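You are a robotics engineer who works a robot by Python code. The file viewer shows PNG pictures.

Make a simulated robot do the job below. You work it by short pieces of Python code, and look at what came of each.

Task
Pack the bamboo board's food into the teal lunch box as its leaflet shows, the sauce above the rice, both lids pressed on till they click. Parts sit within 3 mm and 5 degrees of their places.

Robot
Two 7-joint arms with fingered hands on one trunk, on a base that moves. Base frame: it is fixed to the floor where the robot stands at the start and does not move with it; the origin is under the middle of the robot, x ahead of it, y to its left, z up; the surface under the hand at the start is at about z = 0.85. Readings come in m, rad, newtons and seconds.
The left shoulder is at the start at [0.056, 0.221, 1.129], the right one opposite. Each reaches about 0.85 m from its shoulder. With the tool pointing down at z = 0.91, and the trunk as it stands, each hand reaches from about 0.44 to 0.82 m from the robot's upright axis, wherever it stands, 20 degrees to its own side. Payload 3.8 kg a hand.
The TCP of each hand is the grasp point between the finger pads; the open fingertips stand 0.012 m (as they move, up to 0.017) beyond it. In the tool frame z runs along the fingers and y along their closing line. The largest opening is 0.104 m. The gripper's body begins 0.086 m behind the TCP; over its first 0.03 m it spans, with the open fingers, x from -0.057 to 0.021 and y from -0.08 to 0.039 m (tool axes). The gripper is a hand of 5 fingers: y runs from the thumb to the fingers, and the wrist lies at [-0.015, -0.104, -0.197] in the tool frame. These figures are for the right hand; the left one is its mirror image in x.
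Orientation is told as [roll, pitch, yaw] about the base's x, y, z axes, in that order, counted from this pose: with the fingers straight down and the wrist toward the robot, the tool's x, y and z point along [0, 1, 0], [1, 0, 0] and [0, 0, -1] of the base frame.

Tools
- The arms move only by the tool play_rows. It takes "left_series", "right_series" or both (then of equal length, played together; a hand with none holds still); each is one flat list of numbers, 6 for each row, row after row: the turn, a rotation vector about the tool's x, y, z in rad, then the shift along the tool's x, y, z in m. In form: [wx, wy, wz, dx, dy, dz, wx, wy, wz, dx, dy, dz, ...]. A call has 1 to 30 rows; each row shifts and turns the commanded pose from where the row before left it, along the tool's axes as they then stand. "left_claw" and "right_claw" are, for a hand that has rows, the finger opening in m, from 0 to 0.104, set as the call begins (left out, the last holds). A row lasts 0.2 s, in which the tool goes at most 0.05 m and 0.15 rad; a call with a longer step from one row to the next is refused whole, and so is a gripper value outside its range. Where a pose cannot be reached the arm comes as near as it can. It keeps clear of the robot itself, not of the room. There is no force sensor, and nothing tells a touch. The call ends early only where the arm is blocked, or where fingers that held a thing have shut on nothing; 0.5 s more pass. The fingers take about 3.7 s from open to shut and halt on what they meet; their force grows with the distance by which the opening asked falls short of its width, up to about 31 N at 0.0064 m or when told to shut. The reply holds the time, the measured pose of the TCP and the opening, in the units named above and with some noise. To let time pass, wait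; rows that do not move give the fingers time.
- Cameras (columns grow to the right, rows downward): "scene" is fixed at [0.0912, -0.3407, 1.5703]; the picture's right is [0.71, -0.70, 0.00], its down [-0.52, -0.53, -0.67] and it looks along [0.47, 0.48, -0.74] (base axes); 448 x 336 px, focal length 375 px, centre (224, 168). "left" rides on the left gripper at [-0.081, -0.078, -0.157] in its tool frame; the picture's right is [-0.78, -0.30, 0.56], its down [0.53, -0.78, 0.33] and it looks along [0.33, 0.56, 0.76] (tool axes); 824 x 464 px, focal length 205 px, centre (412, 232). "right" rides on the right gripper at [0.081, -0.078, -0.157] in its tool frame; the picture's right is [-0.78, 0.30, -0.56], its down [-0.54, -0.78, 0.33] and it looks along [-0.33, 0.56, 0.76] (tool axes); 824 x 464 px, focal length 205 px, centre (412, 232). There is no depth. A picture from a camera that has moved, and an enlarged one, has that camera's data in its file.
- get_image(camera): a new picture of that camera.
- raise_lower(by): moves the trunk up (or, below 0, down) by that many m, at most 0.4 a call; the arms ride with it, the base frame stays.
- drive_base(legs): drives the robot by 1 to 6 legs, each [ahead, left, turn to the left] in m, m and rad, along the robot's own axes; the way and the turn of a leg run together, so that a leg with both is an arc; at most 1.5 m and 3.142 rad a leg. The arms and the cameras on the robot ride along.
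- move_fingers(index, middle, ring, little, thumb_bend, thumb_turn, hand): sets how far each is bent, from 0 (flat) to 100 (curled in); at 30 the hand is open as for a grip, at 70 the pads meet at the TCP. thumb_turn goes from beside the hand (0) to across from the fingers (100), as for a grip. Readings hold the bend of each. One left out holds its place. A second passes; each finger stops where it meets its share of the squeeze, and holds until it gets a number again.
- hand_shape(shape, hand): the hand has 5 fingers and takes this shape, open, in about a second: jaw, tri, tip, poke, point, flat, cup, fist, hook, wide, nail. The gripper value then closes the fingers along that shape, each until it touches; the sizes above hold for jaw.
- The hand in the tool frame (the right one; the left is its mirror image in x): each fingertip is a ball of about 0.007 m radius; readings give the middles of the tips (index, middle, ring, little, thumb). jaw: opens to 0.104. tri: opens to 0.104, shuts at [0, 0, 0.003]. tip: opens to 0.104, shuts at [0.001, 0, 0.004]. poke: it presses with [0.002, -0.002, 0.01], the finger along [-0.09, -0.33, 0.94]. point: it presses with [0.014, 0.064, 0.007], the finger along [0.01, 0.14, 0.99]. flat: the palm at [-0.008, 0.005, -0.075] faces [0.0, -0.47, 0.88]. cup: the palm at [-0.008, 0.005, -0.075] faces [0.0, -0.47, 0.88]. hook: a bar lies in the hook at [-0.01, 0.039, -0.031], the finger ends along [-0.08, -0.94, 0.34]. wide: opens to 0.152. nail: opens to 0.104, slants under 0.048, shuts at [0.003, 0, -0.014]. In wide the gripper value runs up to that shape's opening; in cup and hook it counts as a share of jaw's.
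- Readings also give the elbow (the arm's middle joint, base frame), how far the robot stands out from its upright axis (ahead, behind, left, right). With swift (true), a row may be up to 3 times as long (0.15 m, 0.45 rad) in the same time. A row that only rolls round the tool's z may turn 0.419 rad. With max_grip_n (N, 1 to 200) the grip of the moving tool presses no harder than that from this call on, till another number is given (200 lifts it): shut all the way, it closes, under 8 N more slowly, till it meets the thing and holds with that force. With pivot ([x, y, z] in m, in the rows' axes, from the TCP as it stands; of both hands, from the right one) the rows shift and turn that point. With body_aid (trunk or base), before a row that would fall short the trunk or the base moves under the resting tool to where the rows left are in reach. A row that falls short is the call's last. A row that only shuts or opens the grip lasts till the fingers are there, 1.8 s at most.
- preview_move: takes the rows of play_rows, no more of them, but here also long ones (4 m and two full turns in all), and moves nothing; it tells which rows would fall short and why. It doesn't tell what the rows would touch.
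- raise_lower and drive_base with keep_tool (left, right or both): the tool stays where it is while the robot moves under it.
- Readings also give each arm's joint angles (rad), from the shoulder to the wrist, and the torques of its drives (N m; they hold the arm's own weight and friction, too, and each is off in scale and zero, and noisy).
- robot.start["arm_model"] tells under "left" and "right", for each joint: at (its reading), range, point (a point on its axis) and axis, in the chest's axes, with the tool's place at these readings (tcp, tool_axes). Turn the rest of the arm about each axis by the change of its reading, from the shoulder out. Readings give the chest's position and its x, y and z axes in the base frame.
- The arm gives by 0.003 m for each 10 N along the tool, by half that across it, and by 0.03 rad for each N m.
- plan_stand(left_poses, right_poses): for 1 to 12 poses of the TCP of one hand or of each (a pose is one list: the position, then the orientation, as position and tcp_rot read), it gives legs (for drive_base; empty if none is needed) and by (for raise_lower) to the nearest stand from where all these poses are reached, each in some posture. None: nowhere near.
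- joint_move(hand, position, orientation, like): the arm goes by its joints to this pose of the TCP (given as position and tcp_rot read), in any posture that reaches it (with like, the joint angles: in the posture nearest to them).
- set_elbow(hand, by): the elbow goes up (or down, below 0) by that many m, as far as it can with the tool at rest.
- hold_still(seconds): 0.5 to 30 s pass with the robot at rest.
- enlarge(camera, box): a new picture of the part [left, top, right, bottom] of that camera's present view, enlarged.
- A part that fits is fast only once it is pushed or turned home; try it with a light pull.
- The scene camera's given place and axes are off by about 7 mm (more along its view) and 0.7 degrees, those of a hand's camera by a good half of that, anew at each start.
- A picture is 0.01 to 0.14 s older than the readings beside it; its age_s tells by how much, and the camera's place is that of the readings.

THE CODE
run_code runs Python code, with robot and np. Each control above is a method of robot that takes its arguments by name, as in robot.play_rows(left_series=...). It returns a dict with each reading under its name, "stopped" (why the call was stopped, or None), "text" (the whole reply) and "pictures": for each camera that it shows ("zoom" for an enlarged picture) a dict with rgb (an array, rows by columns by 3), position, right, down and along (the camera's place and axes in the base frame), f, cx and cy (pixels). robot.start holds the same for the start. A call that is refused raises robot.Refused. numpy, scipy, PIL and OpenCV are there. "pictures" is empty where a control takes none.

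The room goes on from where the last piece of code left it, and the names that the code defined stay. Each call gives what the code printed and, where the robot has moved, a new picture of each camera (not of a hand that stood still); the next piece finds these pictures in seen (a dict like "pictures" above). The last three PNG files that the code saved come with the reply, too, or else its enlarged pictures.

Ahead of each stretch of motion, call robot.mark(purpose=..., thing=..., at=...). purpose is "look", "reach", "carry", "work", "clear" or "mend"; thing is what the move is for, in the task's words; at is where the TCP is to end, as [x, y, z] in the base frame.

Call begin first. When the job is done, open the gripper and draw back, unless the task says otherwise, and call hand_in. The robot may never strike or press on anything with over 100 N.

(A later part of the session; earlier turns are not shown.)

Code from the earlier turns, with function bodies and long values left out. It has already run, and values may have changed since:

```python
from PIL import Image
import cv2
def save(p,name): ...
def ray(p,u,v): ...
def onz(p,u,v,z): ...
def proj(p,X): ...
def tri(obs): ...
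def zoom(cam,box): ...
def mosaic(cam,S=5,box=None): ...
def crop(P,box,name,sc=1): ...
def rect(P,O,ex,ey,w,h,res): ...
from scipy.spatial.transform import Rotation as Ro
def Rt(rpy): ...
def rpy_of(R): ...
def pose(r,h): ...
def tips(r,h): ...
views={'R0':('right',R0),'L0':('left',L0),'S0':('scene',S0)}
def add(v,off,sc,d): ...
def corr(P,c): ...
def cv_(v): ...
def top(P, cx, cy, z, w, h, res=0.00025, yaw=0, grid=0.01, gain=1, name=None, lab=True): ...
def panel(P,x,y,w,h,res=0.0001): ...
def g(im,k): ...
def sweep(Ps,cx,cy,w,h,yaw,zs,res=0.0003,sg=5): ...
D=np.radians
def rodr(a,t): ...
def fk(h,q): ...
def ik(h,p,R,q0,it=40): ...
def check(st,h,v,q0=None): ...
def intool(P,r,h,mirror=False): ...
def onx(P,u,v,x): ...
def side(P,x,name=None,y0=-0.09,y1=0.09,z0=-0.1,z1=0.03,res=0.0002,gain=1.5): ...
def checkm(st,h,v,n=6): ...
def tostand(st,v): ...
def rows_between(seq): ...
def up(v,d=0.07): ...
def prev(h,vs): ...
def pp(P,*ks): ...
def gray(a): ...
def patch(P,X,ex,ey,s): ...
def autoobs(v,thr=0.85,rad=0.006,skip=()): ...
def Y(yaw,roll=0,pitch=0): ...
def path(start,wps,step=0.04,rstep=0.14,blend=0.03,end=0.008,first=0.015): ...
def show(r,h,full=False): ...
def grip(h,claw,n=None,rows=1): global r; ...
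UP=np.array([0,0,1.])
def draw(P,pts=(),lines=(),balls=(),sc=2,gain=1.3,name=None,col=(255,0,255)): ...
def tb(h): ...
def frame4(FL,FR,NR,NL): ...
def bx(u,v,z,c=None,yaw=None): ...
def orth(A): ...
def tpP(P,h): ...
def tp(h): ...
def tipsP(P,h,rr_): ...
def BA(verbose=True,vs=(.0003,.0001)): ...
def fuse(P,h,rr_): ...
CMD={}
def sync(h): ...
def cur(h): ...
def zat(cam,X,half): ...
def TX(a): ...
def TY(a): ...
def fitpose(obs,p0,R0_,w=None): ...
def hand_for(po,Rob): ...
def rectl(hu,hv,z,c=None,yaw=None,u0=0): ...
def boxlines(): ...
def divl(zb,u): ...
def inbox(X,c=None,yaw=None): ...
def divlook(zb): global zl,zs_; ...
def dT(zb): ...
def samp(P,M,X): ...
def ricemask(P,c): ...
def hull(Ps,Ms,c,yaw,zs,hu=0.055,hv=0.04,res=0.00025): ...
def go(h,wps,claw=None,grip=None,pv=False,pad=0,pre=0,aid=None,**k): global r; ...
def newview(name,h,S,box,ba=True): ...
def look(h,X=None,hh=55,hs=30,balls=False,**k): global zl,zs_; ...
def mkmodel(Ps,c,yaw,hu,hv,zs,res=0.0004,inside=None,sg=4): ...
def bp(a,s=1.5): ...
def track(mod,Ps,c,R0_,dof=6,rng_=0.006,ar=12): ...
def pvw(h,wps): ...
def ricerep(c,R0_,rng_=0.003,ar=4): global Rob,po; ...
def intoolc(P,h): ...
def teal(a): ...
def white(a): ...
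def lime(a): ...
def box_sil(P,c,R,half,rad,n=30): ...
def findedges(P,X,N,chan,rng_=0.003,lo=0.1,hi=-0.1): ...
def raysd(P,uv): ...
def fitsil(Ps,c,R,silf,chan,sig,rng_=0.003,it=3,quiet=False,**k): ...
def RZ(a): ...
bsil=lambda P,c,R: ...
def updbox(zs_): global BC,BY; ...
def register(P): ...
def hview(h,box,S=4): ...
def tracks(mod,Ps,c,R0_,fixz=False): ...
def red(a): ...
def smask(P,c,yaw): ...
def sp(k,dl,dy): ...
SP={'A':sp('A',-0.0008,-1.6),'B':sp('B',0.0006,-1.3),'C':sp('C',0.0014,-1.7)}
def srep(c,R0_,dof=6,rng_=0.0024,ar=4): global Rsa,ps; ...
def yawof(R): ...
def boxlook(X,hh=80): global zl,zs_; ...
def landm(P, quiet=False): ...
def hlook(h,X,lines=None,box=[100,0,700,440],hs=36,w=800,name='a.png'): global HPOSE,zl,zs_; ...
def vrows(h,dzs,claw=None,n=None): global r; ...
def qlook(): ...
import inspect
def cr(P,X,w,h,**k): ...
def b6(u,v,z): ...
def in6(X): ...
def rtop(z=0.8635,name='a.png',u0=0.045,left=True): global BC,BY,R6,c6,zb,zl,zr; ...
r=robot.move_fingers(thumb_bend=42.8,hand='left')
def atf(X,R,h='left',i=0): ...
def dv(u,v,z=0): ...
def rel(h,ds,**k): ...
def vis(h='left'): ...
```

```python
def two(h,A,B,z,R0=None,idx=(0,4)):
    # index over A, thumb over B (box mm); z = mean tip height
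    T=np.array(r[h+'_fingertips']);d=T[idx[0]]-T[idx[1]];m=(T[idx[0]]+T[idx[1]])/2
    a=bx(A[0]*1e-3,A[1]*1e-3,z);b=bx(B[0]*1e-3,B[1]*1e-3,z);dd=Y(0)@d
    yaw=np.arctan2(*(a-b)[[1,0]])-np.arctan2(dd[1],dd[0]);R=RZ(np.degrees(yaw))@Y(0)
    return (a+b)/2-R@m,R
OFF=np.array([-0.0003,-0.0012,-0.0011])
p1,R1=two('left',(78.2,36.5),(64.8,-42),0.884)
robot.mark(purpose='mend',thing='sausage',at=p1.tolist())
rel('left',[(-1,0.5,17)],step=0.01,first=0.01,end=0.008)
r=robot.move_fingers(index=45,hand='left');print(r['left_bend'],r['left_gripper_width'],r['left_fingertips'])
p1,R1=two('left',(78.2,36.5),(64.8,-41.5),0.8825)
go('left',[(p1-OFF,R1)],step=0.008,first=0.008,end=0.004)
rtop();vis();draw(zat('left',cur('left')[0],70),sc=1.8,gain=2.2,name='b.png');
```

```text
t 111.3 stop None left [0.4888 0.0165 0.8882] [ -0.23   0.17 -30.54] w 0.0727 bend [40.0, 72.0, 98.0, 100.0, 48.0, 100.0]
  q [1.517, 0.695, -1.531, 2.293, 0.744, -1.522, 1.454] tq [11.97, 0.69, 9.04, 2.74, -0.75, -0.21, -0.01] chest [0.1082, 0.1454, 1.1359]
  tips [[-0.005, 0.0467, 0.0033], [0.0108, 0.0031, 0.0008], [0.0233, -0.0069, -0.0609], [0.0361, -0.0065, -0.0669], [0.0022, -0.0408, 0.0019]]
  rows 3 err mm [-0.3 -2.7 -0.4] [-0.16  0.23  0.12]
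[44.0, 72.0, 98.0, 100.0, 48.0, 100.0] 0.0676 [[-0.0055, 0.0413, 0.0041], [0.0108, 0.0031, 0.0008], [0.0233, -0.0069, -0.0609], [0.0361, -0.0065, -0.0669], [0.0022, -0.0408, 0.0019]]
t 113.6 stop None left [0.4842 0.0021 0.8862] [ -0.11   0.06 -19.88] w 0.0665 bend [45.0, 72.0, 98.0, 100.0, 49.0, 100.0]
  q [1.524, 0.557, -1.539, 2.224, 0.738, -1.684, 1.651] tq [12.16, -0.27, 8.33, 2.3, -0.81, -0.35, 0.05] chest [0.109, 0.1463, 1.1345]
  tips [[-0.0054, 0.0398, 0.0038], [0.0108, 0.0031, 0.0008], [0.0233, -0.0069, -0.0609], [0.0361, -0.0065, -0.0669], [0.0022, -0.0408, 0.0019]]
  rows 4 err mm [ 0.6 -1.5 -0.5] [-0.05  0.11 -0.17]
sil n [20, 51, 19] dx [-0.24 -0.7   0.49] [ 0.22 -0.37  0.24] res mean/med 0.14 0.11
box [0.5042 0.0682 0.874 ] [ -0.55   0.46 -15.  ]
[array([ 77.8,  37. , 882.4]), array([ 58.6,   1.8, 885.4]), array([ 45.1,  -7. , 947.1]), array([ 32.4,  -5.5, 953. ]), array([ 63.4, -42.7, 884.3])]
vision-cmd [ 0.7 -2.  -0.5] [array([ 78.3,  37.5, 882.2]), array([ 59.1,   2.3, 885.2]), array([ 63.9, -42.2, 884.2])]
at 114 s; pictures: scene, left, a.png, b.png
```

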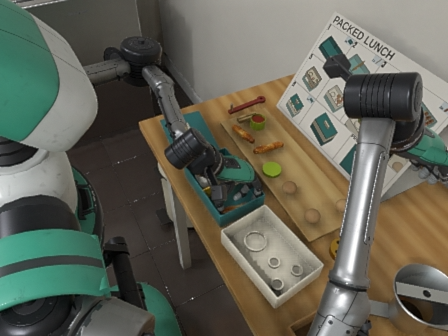

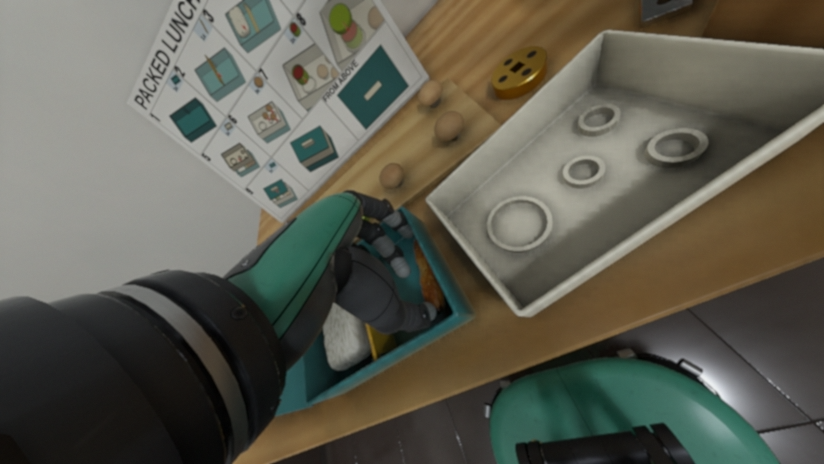

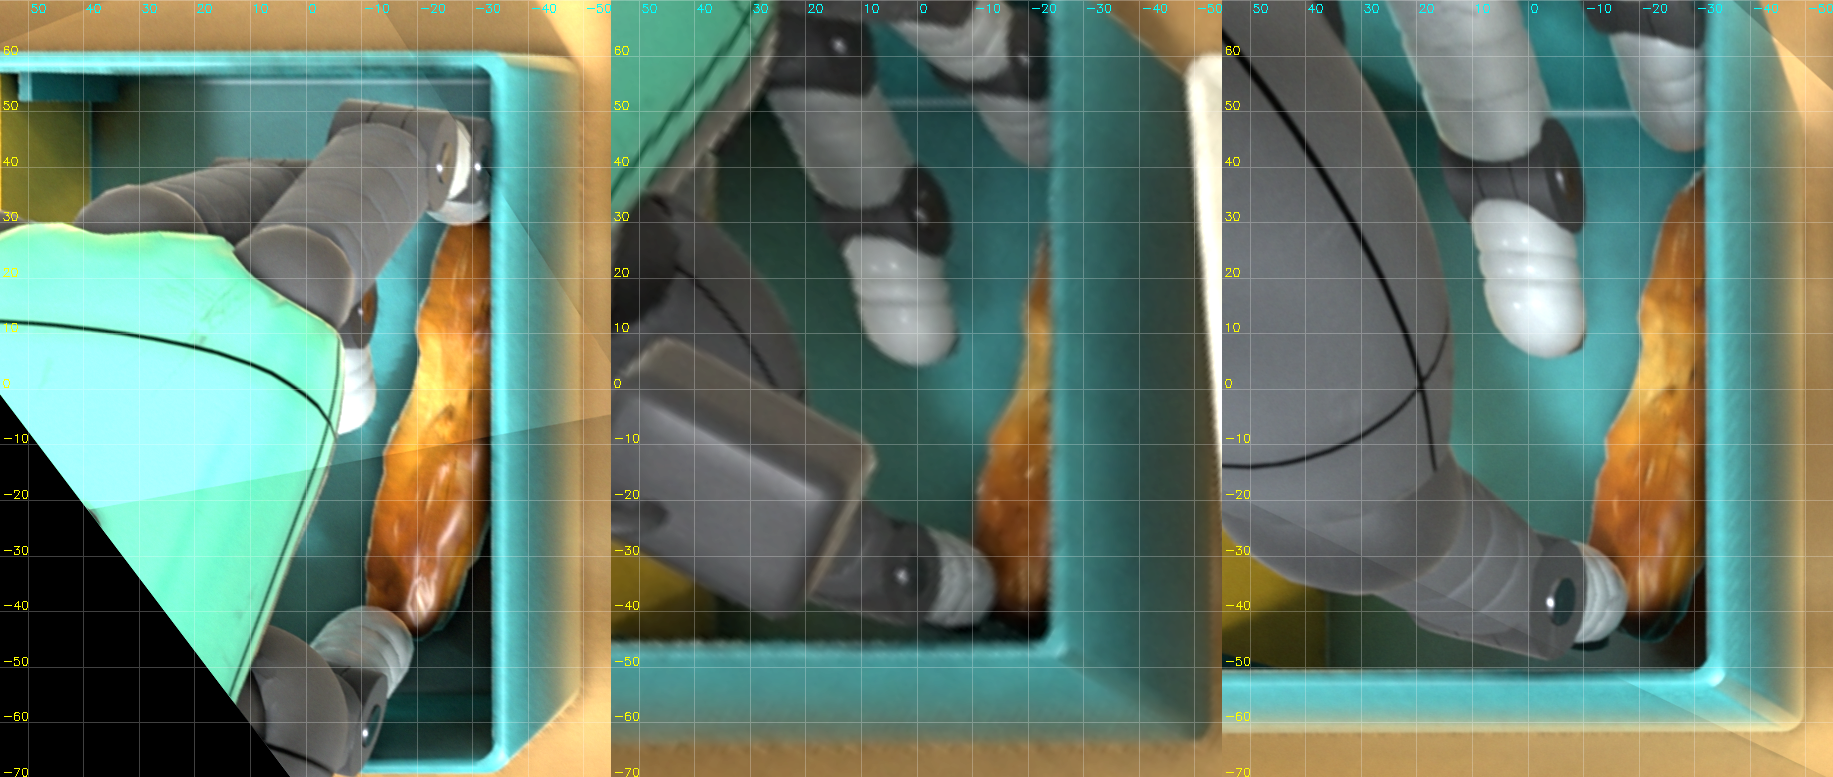

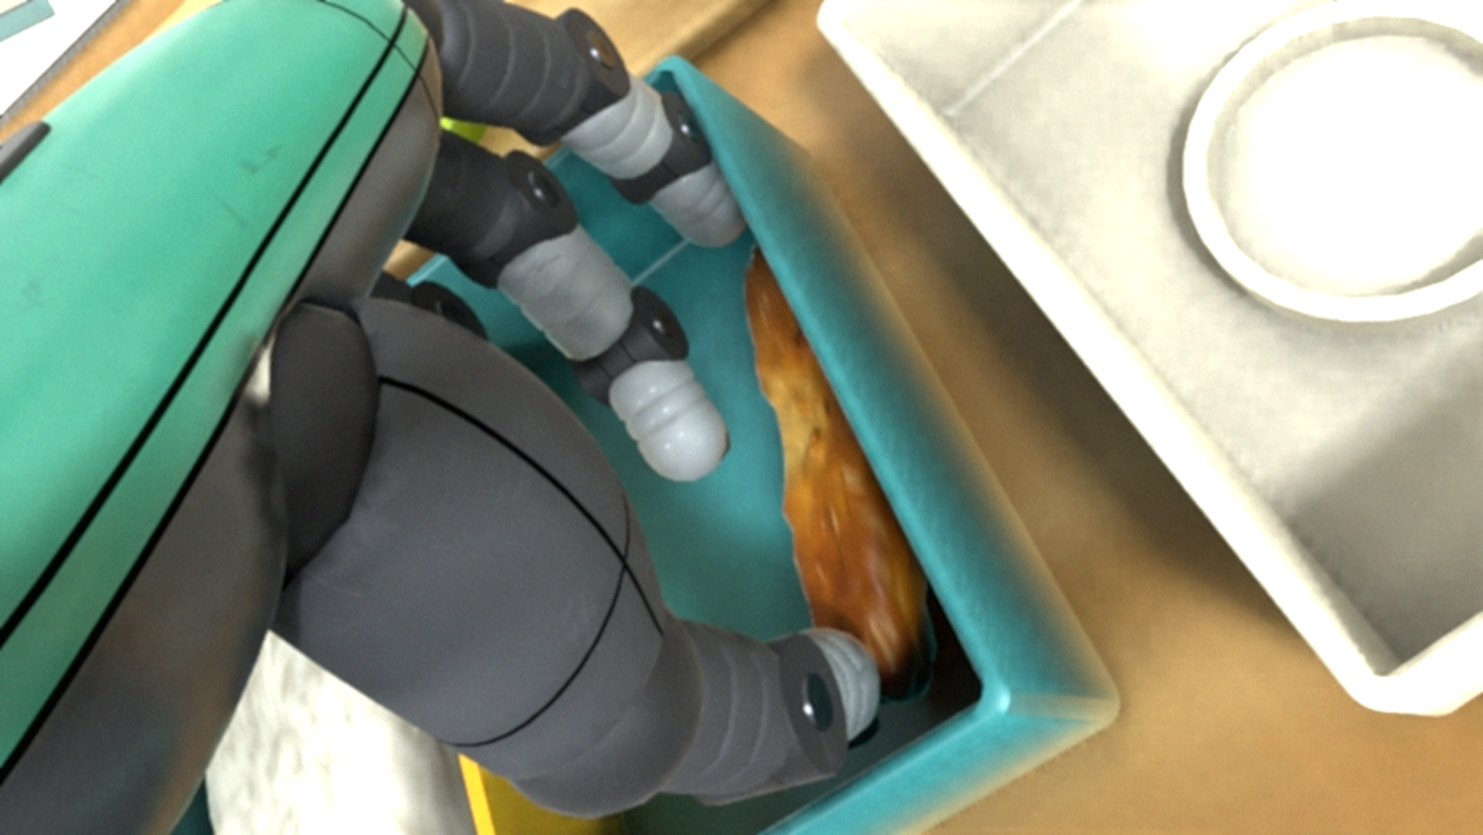

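```python
robot.mark(purpose='mend',thing='sausage',at=(CMD['left'][0]+dv(0.4,-0.7,-8.5)).tolist())
rel('left',[(0.4,-0.7,-8.5)],step=0.004,first=0.004,end=0.002)
rtop();vis();draw(zat('left',cur('left')[0],70),sc=1.8,gain=2.2,name='b.png');
```

```text
t 114.8 stop None left [0.4823 0.0019 0.8784] [ -0.23   0.06 -19.82] w 0.0665 bend [45.0, 72.0, 98.0, 100.0, 49.0, 100.0]
  q [1.51, 0.553, -1.552, 2.222, 0.717, -1.679, 1.66] tq [10.77, 0.2, 7.66, 3.13, -0.22, -0.25, -0.09] chest [0.109, 0.1464, 1.1345]
  tips [[-0.0054, 0.0398, 0.0038], [0.0108, 0.0031, 0.0008], [0.0233, -0.0069, -0.0609], [0.0361, -0.0065, -0.0669], [0.0022, -0.0408, 0.0019]]
  rows 4 err mm [-0.3 -1.8  0.6] [-0.16  0.1  -0.19]
sil n [23, 46, 16] dx [-0.28  0.04  2.41] [-1.54  0.4  -0.07] res mean/med -0.05 0.12
box [0.5039 0.0683 0.8764] [ -2.15   0.45 -15.08]
[array([ 78.4,  35.6, 874.6]), array([ 59.2,   0.4, 877.6]), array([ 45.7,  -8.5, 939.2]), array([ 32.9,  -7. , 945.2]), array([ 64.2, -44.1, 876.5])]
vision-cmd [ 0.1 -1.8  0.8] [array([ 78.6,  36.6, 875.1]), array([ 59.4,   1.4, 878. ]), array([ 64.3, -43.1, 877. ])]
at 115 s; pictures: scene, left, a.png, b.png
```

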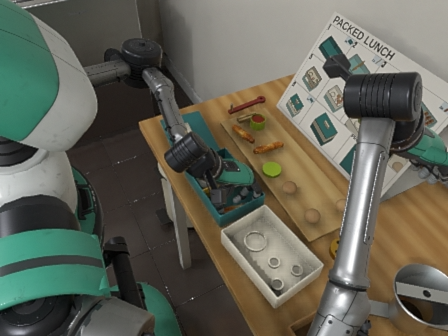

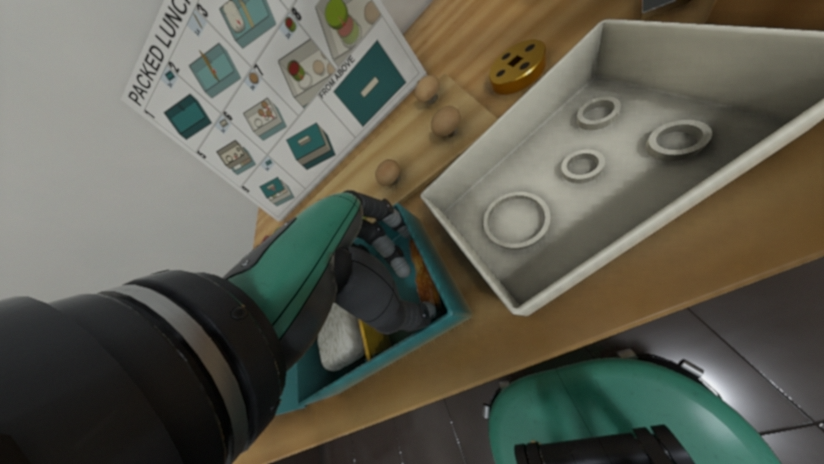

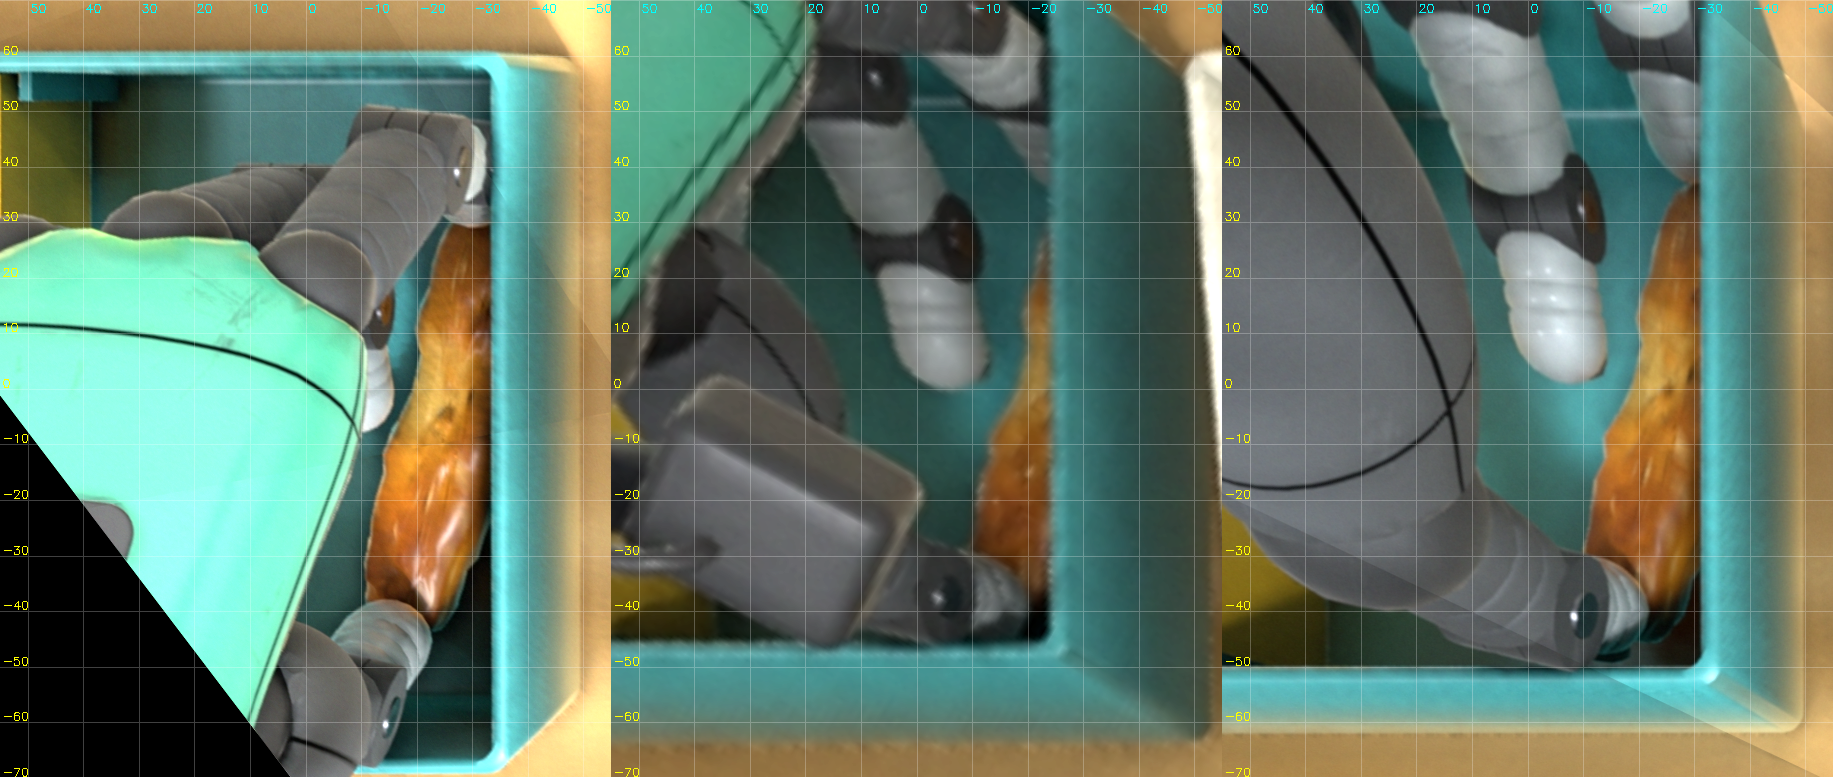

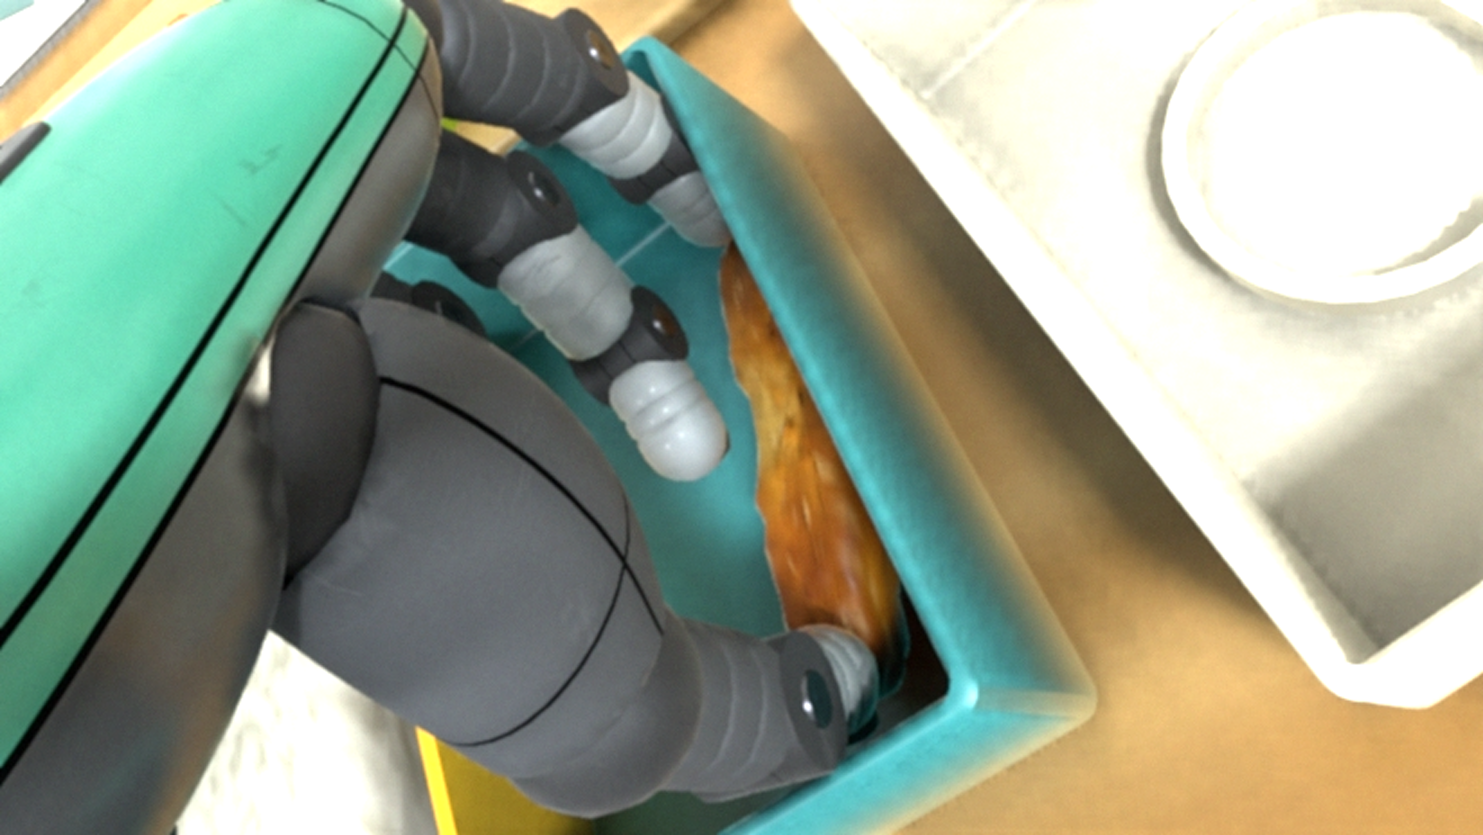

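```python
p,R=CMD['left'];T=np.array(r['left_fingertips']);m=p+R@((T[0]+T[4])/2)
p2=m+RZ(10.5)@(p-m)+dv(-1.5,2.0,-0.3)
robot.mark(purpose='mend',thing='sausage',at=p2.tolist())
go('left',[(p2,RZ(10.5)@R)],rstep=0.04)
rtop();vis();draw(zat('left',cur('left')[0],70),sc=1.8,gain=2.2,name='b.png');
```

```text
t 116.2 stop None left [0.4844 0.0035 0.877 ] [-0.06  0.23 -9.22] w 0.0666 bend [45.0, 72.0, 98.0, 100.0, 49.0, 100.0]
  q [1.484, 0.49, -1.536, 2.176, 0.721, -1.812, 1.806] tq [11.96, 0.38, 8.52, 2.38, -0.67, -0.25, -0.04] chest [0.1089, 0.1462, 1.1345]
  tips [[-0.0054, 0.0398, 0.0038], [0.0108, 0.0031, 0.0008], [0.0233, -0.0069, -0.0609], [0.0361, -0.0065, -0.0669], [0.0033, -0.0407, 0.002]]
  rows 5 err mm [-0.3 -0.7 -1.2] [ 0.02  0.21 -0.18]
sil n [24, 48, 22] dx [-0.12  0.04 -1.99] [ 1.94 -0.3   0.06] res mean/med 0.03 0.09
box [0.5038 0.0683 0.8744] [ -0.2    0.66 -15.01]
[array([ 69. ,  38.1, 873. ]), array([ 56.6,   0. , 876.2]), array([ 45.1, -11. , 937.9]), array([ 32.3, -11.8, 943.9]), array([ 68.4, -42.8, 875.2])]
vision-cmd [ 0.  -1.  -1.2] [array([ 69.1,  38.9, 872.7]), array([ 56.5,   0.8, 875.8]), array([ 68.3, -42. , 874.8])]
at 116 s; pictures: scene, left, a.png, b.png
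```

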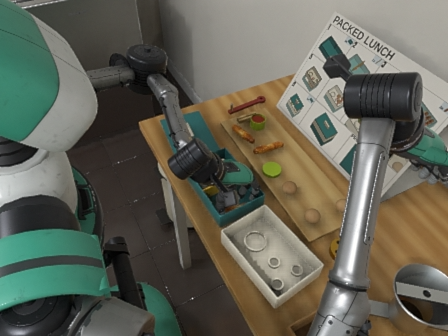

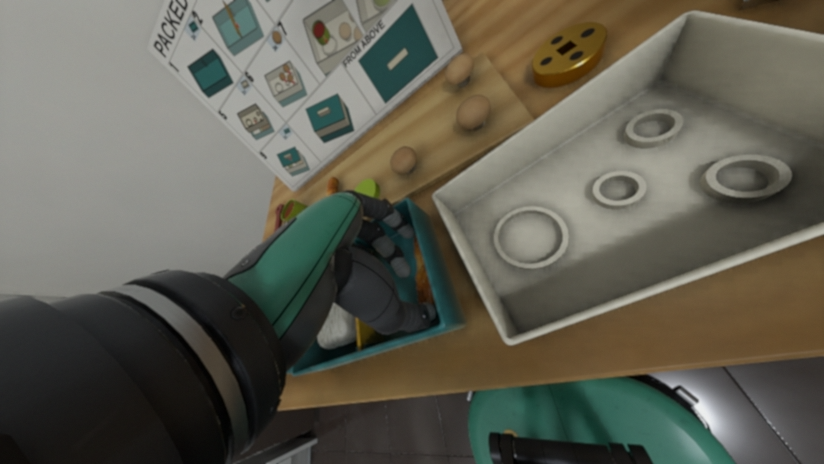

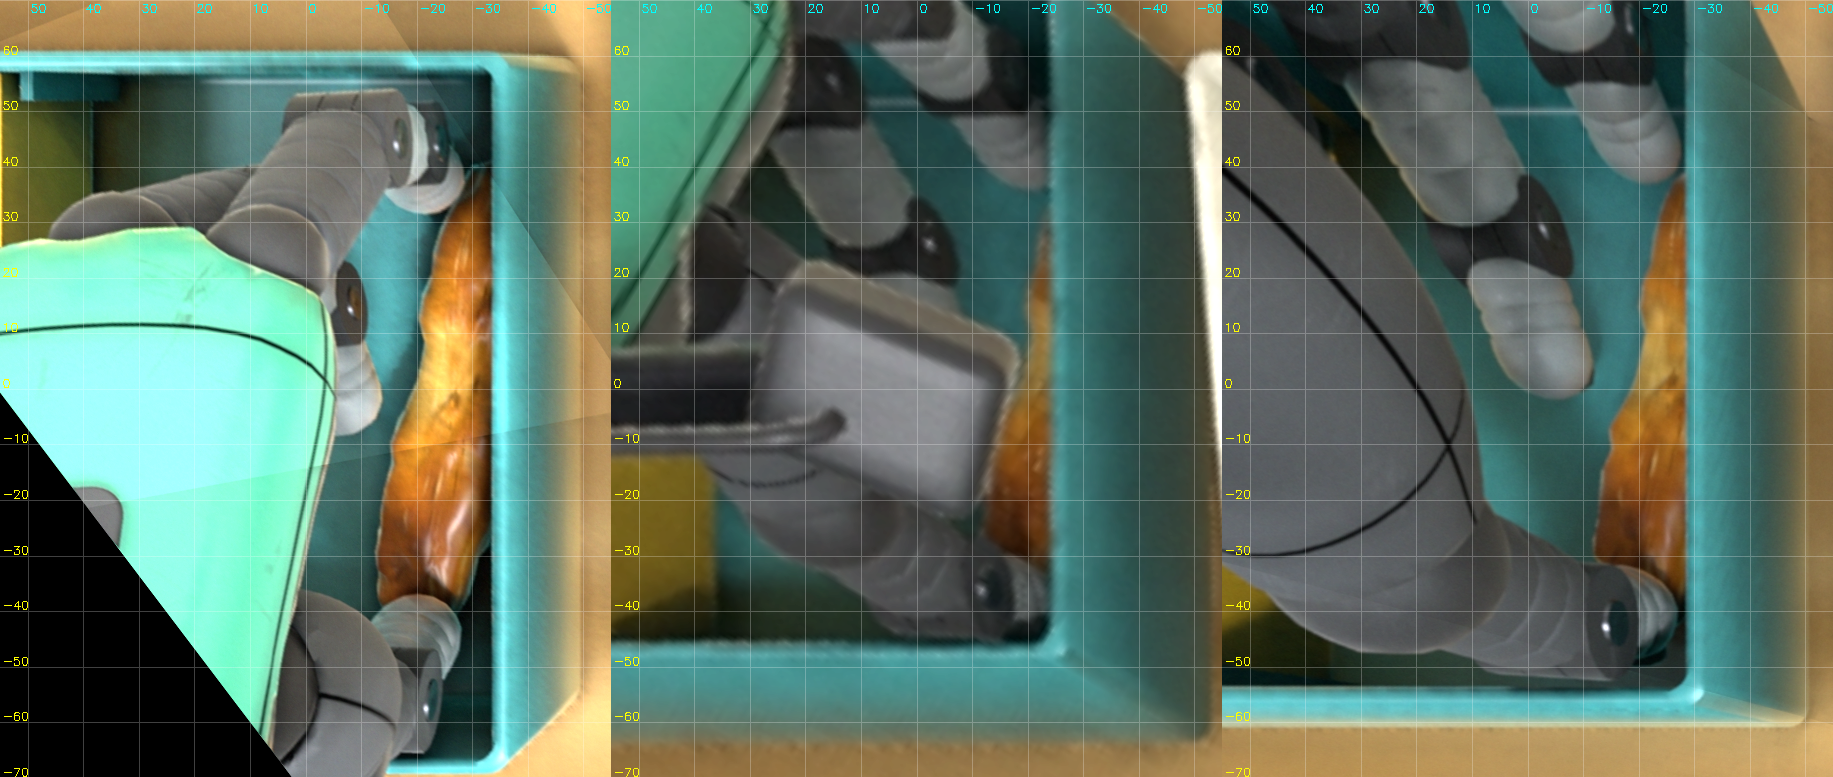

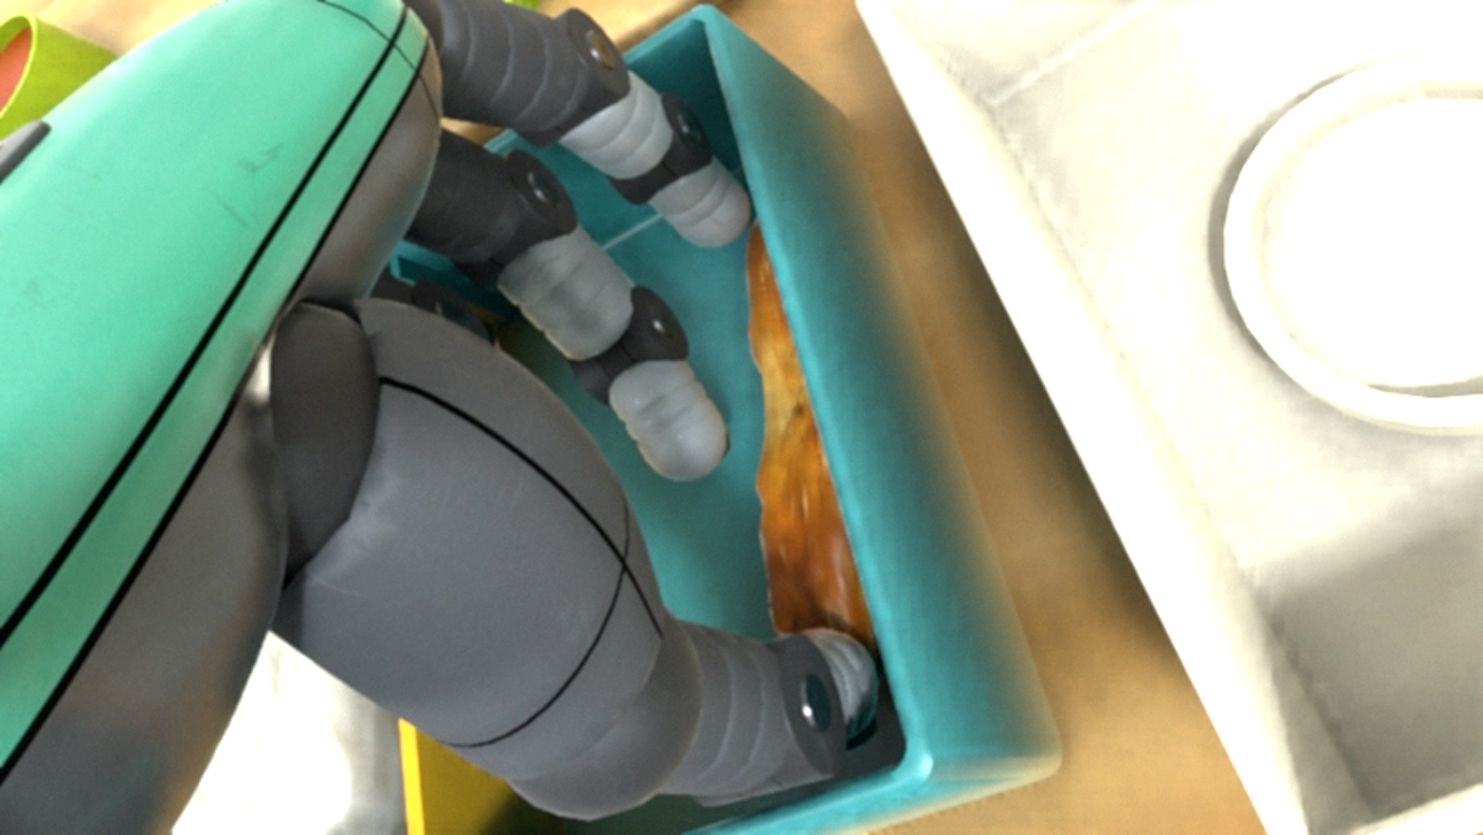

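```python
print(list(views.keys()),SP)
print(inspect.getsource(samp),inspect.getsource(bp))
cB=np.array([0.6832,0.0745,0.870])
zB=zat('scene',cB,22);zrB=landm(hview('right',[0,60,420,400],6),True)
cands=[('S',zB),('Rn',zrB)]+[(k,cv_(k)) for k in views if k[0]!='S']
ims=[]
for k,P in cands:
    d=cB-P['position'];n=np.linalg.norm(d)
    im=top(P,cB[0],cB[1],0.872,0.04,0.11,res=0.0002,yaw=D(-25.3),gain=1.4);cv2.putText(im,k,(60,40),0,0.8,(255,255,255),2);ims.append(im)
    print(k,n.round(3),(RZ(25.3)@d/n).round(2))
n=len(ims);ims+= [ims[0]*0]*(-n%7)
Image.fromarray(np.vstack([np.hstack(ims[i:i+7]) for i in range(0,len(ims),7)])).save('a.png')
```

```text
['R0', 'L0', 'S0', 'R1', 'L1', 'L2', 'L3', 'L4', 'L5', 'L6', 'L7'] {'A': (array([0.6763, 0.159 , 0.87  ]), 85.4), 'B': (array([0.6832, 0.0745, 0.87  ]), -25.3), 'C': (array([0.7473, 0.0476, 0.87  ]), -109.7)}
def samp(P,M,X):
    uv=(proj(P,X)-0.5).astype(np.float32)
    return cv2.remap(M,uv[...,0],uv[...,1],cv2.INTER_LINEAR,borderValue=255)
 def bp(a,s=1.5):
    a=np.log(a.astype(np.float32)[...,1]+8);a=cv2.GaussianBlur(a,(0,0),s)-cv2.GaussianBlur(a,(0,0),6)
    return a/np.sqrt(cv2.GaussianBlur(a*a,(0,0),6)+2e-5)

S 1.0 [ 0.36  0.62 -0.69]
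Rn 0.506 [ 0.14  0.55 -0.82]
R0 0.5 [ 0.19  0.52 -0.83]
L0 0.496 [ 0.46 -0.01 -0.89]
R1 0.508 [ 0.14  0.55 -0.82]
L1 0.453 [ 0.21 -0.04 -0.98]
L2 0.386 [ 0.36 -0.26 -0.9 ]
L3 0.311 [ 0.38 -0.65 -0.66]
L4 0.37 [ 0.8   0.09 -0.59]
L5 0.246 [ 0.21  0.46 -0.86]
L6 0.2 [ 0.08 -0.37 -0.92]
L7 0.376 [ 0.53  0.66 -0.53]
at 116 s; pictures: a.png
```

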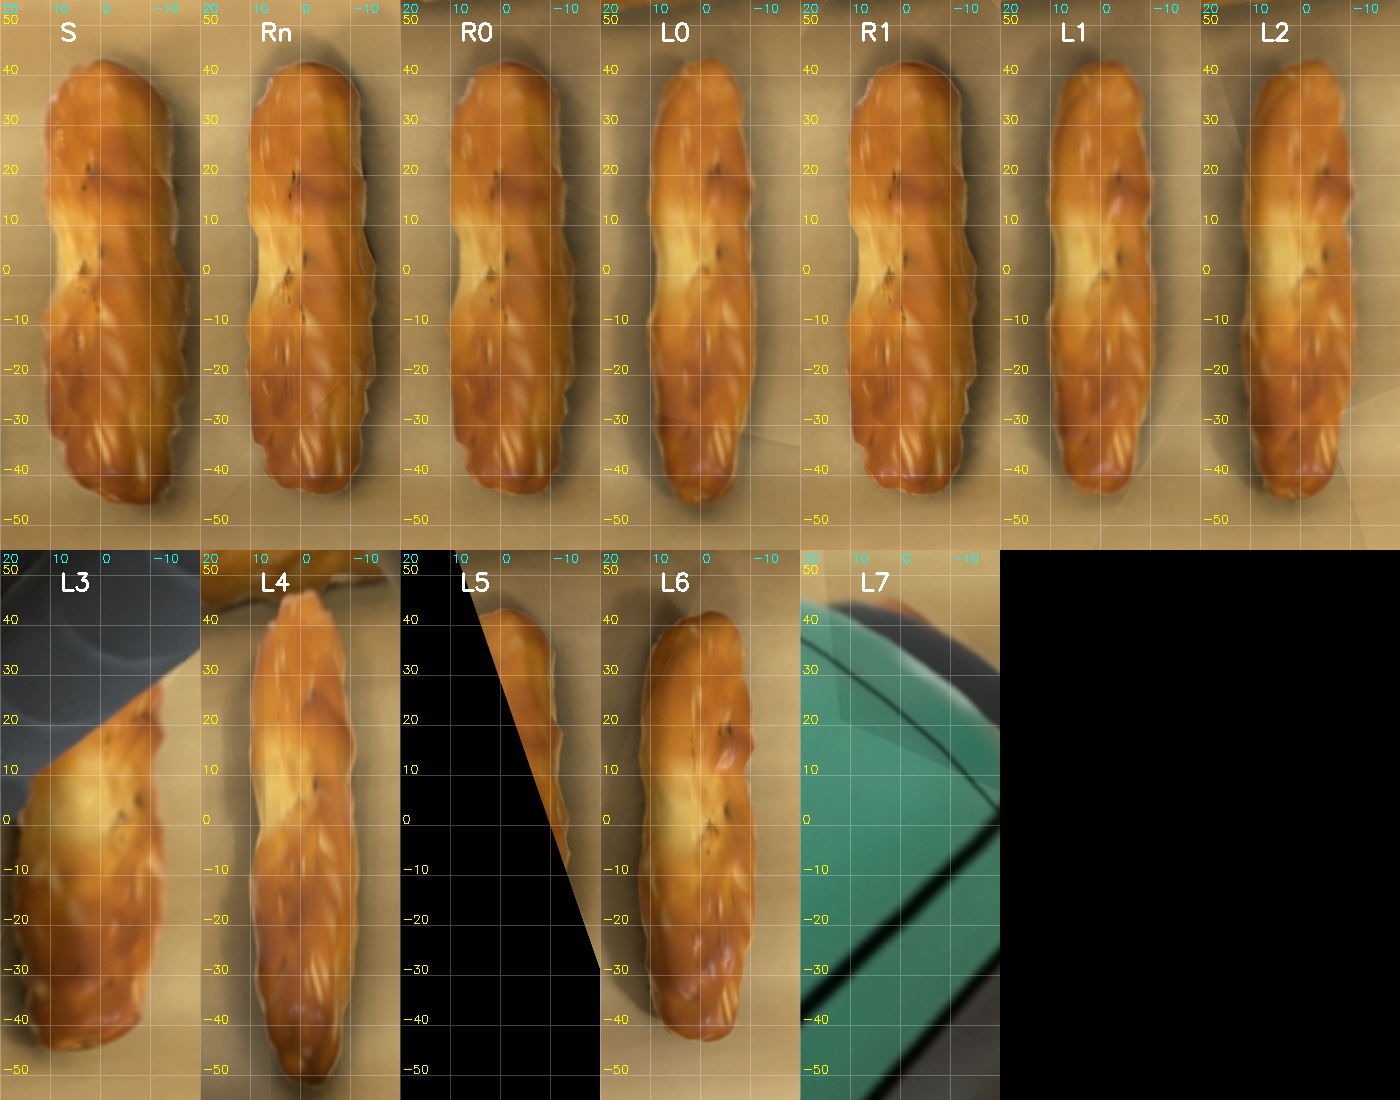

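```python
OFF=np.array([0.0001,-0.0015,-0.0003])
def pitch(p,R,a,h='left'):
    T=np.array(r[h+'_fingertips']);m=p+R@((T[0]+T[4])/2);Q=Ro.from_rotvec(R[:,0]*D(a)).as_matrix();return m+Q@(p-m),Q@R
p,R=CMD['left']
p1,R1=pitch(*two('left',(78.8,38),(65.8,-42),0.8718),-2)
print([inbox(p1+R1@np.array(t)).round(1) for t in r['left_fingertips']])
robot.mark(purpose='mend',thing='sausage',at=p1.tolist())
go('left',[(p+UP*0.007,R),(p1-OFF+UP*0.009,R1),(p1-OFF,R1)],step=0.006,rstep=0.1,blend=0.002,first=0.008,end=0.003)
rtop();vis();draw(zat('left',cur('left')[0],70),sc=1.8,gain=2.2,name='b.png');
```

```text
[array([ 78.8,  38. , 872.3]), array([ 60.7,   2.1, 874. ]), array([ 47.5,  -9.4, 935.3]), array([ 34.7,  -8.5, 941.3]), array([ 65.8, -42. , 871.3])]
t 117.7 stop None left [0.4841 0.0002 0.8771] [  0.06  -2.12 -18.11] w 0.0673 bend [45.0, 72.0, 98.0, 100.0, 49.0, 100.0]
  q [1.508, 0.532, -1.576, 2.222, 0.668, -1.707, 1.705] tq [9.57, 0.36, 6.16, 2.6, -0.13, -0.05, 0.01] chest [0.1085, 0.1467, 1.1347]
  tips [[-0.0054, 0.0398, 0.0038], [0.0108, 0.0031, 0.0008], [0.0233, -0.0069, -0.0609], [0.0361, -0.0065, -0.0669], [0.0038, -0.0429, 0.0018]]
  rows 5 err mm [ 0.4 -1.2  1.3] [ 0.03 -0.15 -0.07]
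sil n [24, 51, 16] dx [-0.57 -0.09 -0.16] [ 0.72  0.83 -0.39] res mean/med 0.11 0.18
box [0.5032 0.0682 0.8743] [  0.27   1.65 -15.38]
[array([ 78. ,  39.2, 874.8]), array([ 60. ,   3.2, 876.4]), array([ 47. ,  -8.5, 937.7]), array([ 34.3,  -7.7, 943.7]), array([ 64.8, -43. , 873.7])]
vision-cmd [ 0.3 -1.7  1.7] [array([ 78.5,  39.3, 874.4]), array([ 60.5,   3.3, 876. ]), array([ 65.3, -42.9, 873.3])]
at 118 s; pictures: scene, left, a.png, b.png
```

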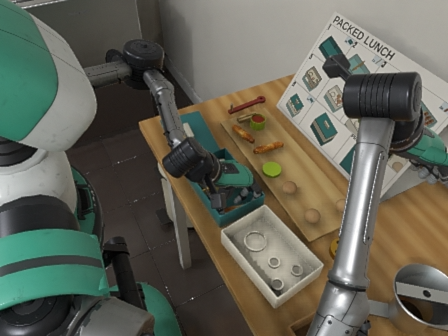

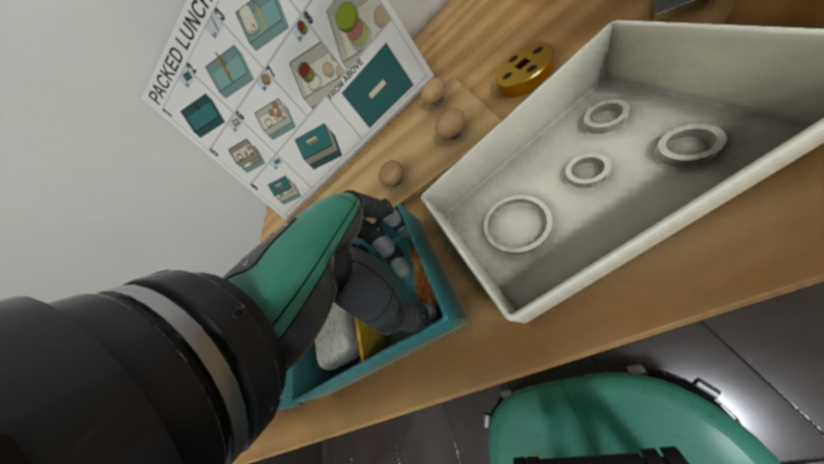

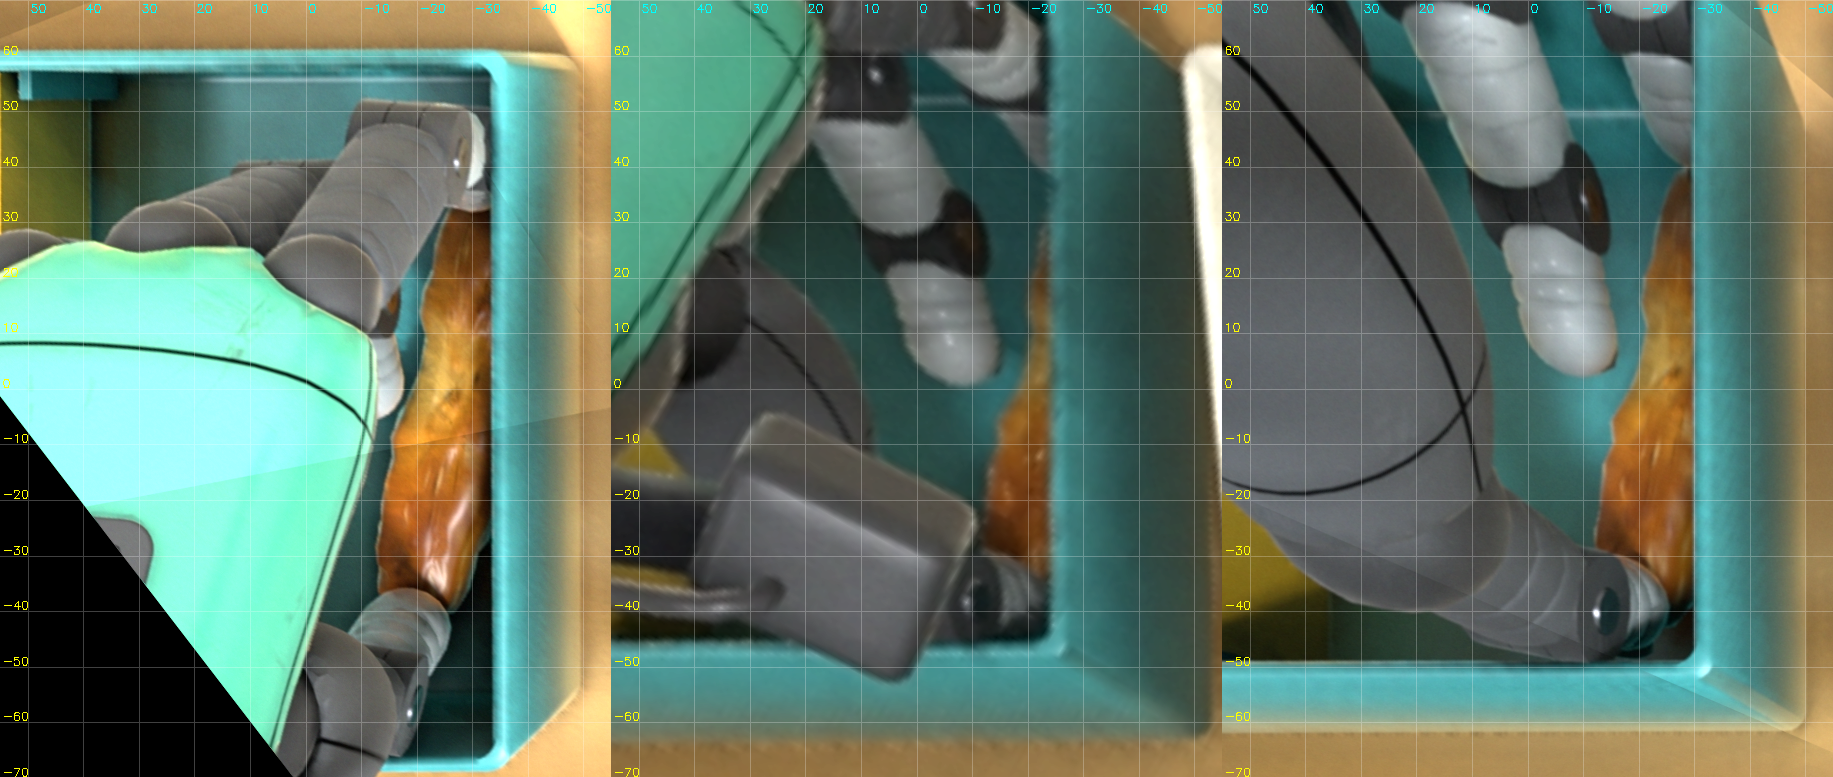

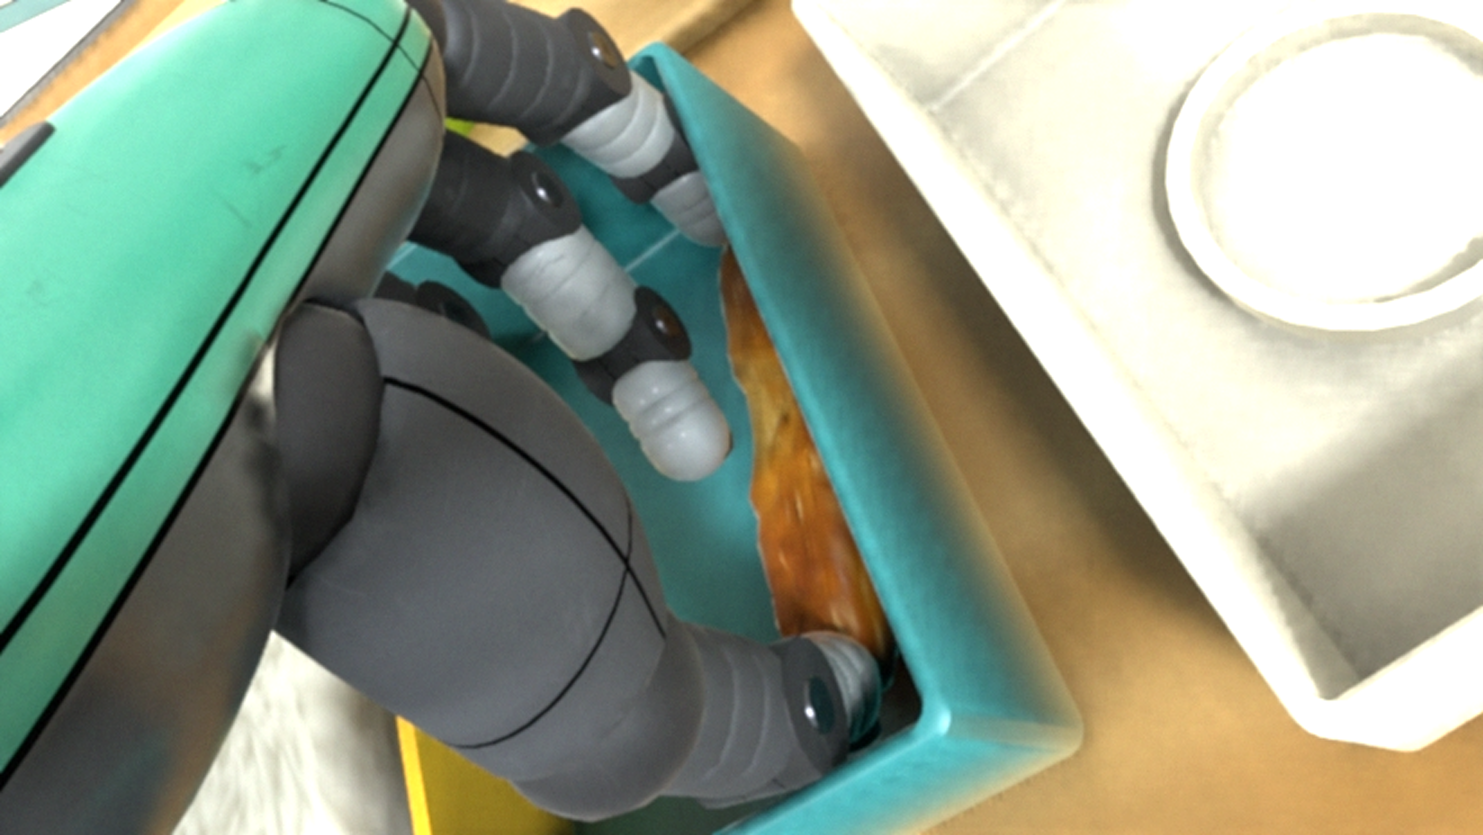

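```python
p,R=CMD['left'];T=np.array(r['left_fingertips']);m=p+R@((T[0]+T[4])/2)
p2=m+RZ(10.5)@(p-m)+dv(-1.2,-0.3,0)
robot.mark(purpose='mend',thing='sausage',at=p2.tolist())
go('left',[(p2,RZ(10.5)@R)],rstep=0.1)
rtop();vis();draw(zat('left',cur('left')[0],70),sc=1.8,gain=2.2,name='b.png');
```

```text
t 118.5 stop None left [0.4834 0.0026 0.8755] [-0.11 -1.89 -7.79] w 0.0662 bend [45.0, 72.0, 98.0, 100.0, 50.0, 100.0]
  q [1.477, 0.466, -1.555, 2.178, 0.675, -1.847, 1.85] tq [11.27, -1.11, 8.14, 3.01, -0.51, -0.23, 0.05] chest [0.109, 0.1462, 1.1346]
  tips [[-0.0054, 0.0398, 0.0038], [0.0108, 0.0031, 0.0008], [0.0233, -0.0069, -0.0609], [0.0361, -0.0065, -0.0669], [0.0043, -0.0399, 0.0019]]
  rows 2 err mm [ 0.5 -0.   0.2] [-0.17  0.13 -0.19]
sil n [29, 46, 20] dx [0.07 0.06 0.32] [-0.64 -0.88  0.15] res mean/med 0.03 0.08
box [0.5033 0.0683 0.8746] [ -0.11   0.64 -15.24]
[array([ 68.8,  38.3, 873. ]), array([ 57.5,  -0.3, 874.8]), array([ 46.5, -13.8, 936.1]), array([ 33.8, -15.3, 942.1]), array([ 69.5, -42. , 872.3])]
vision-cmd [ 0.  -1.  -0.6] [array([ 69.4,  38.7, 872. ]), array([ 58.1,   0.2, 873.7]), array([ 70. , -41.6, 871.3])]
at 119 s; pictures: scene, left, a.png, b.png
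```

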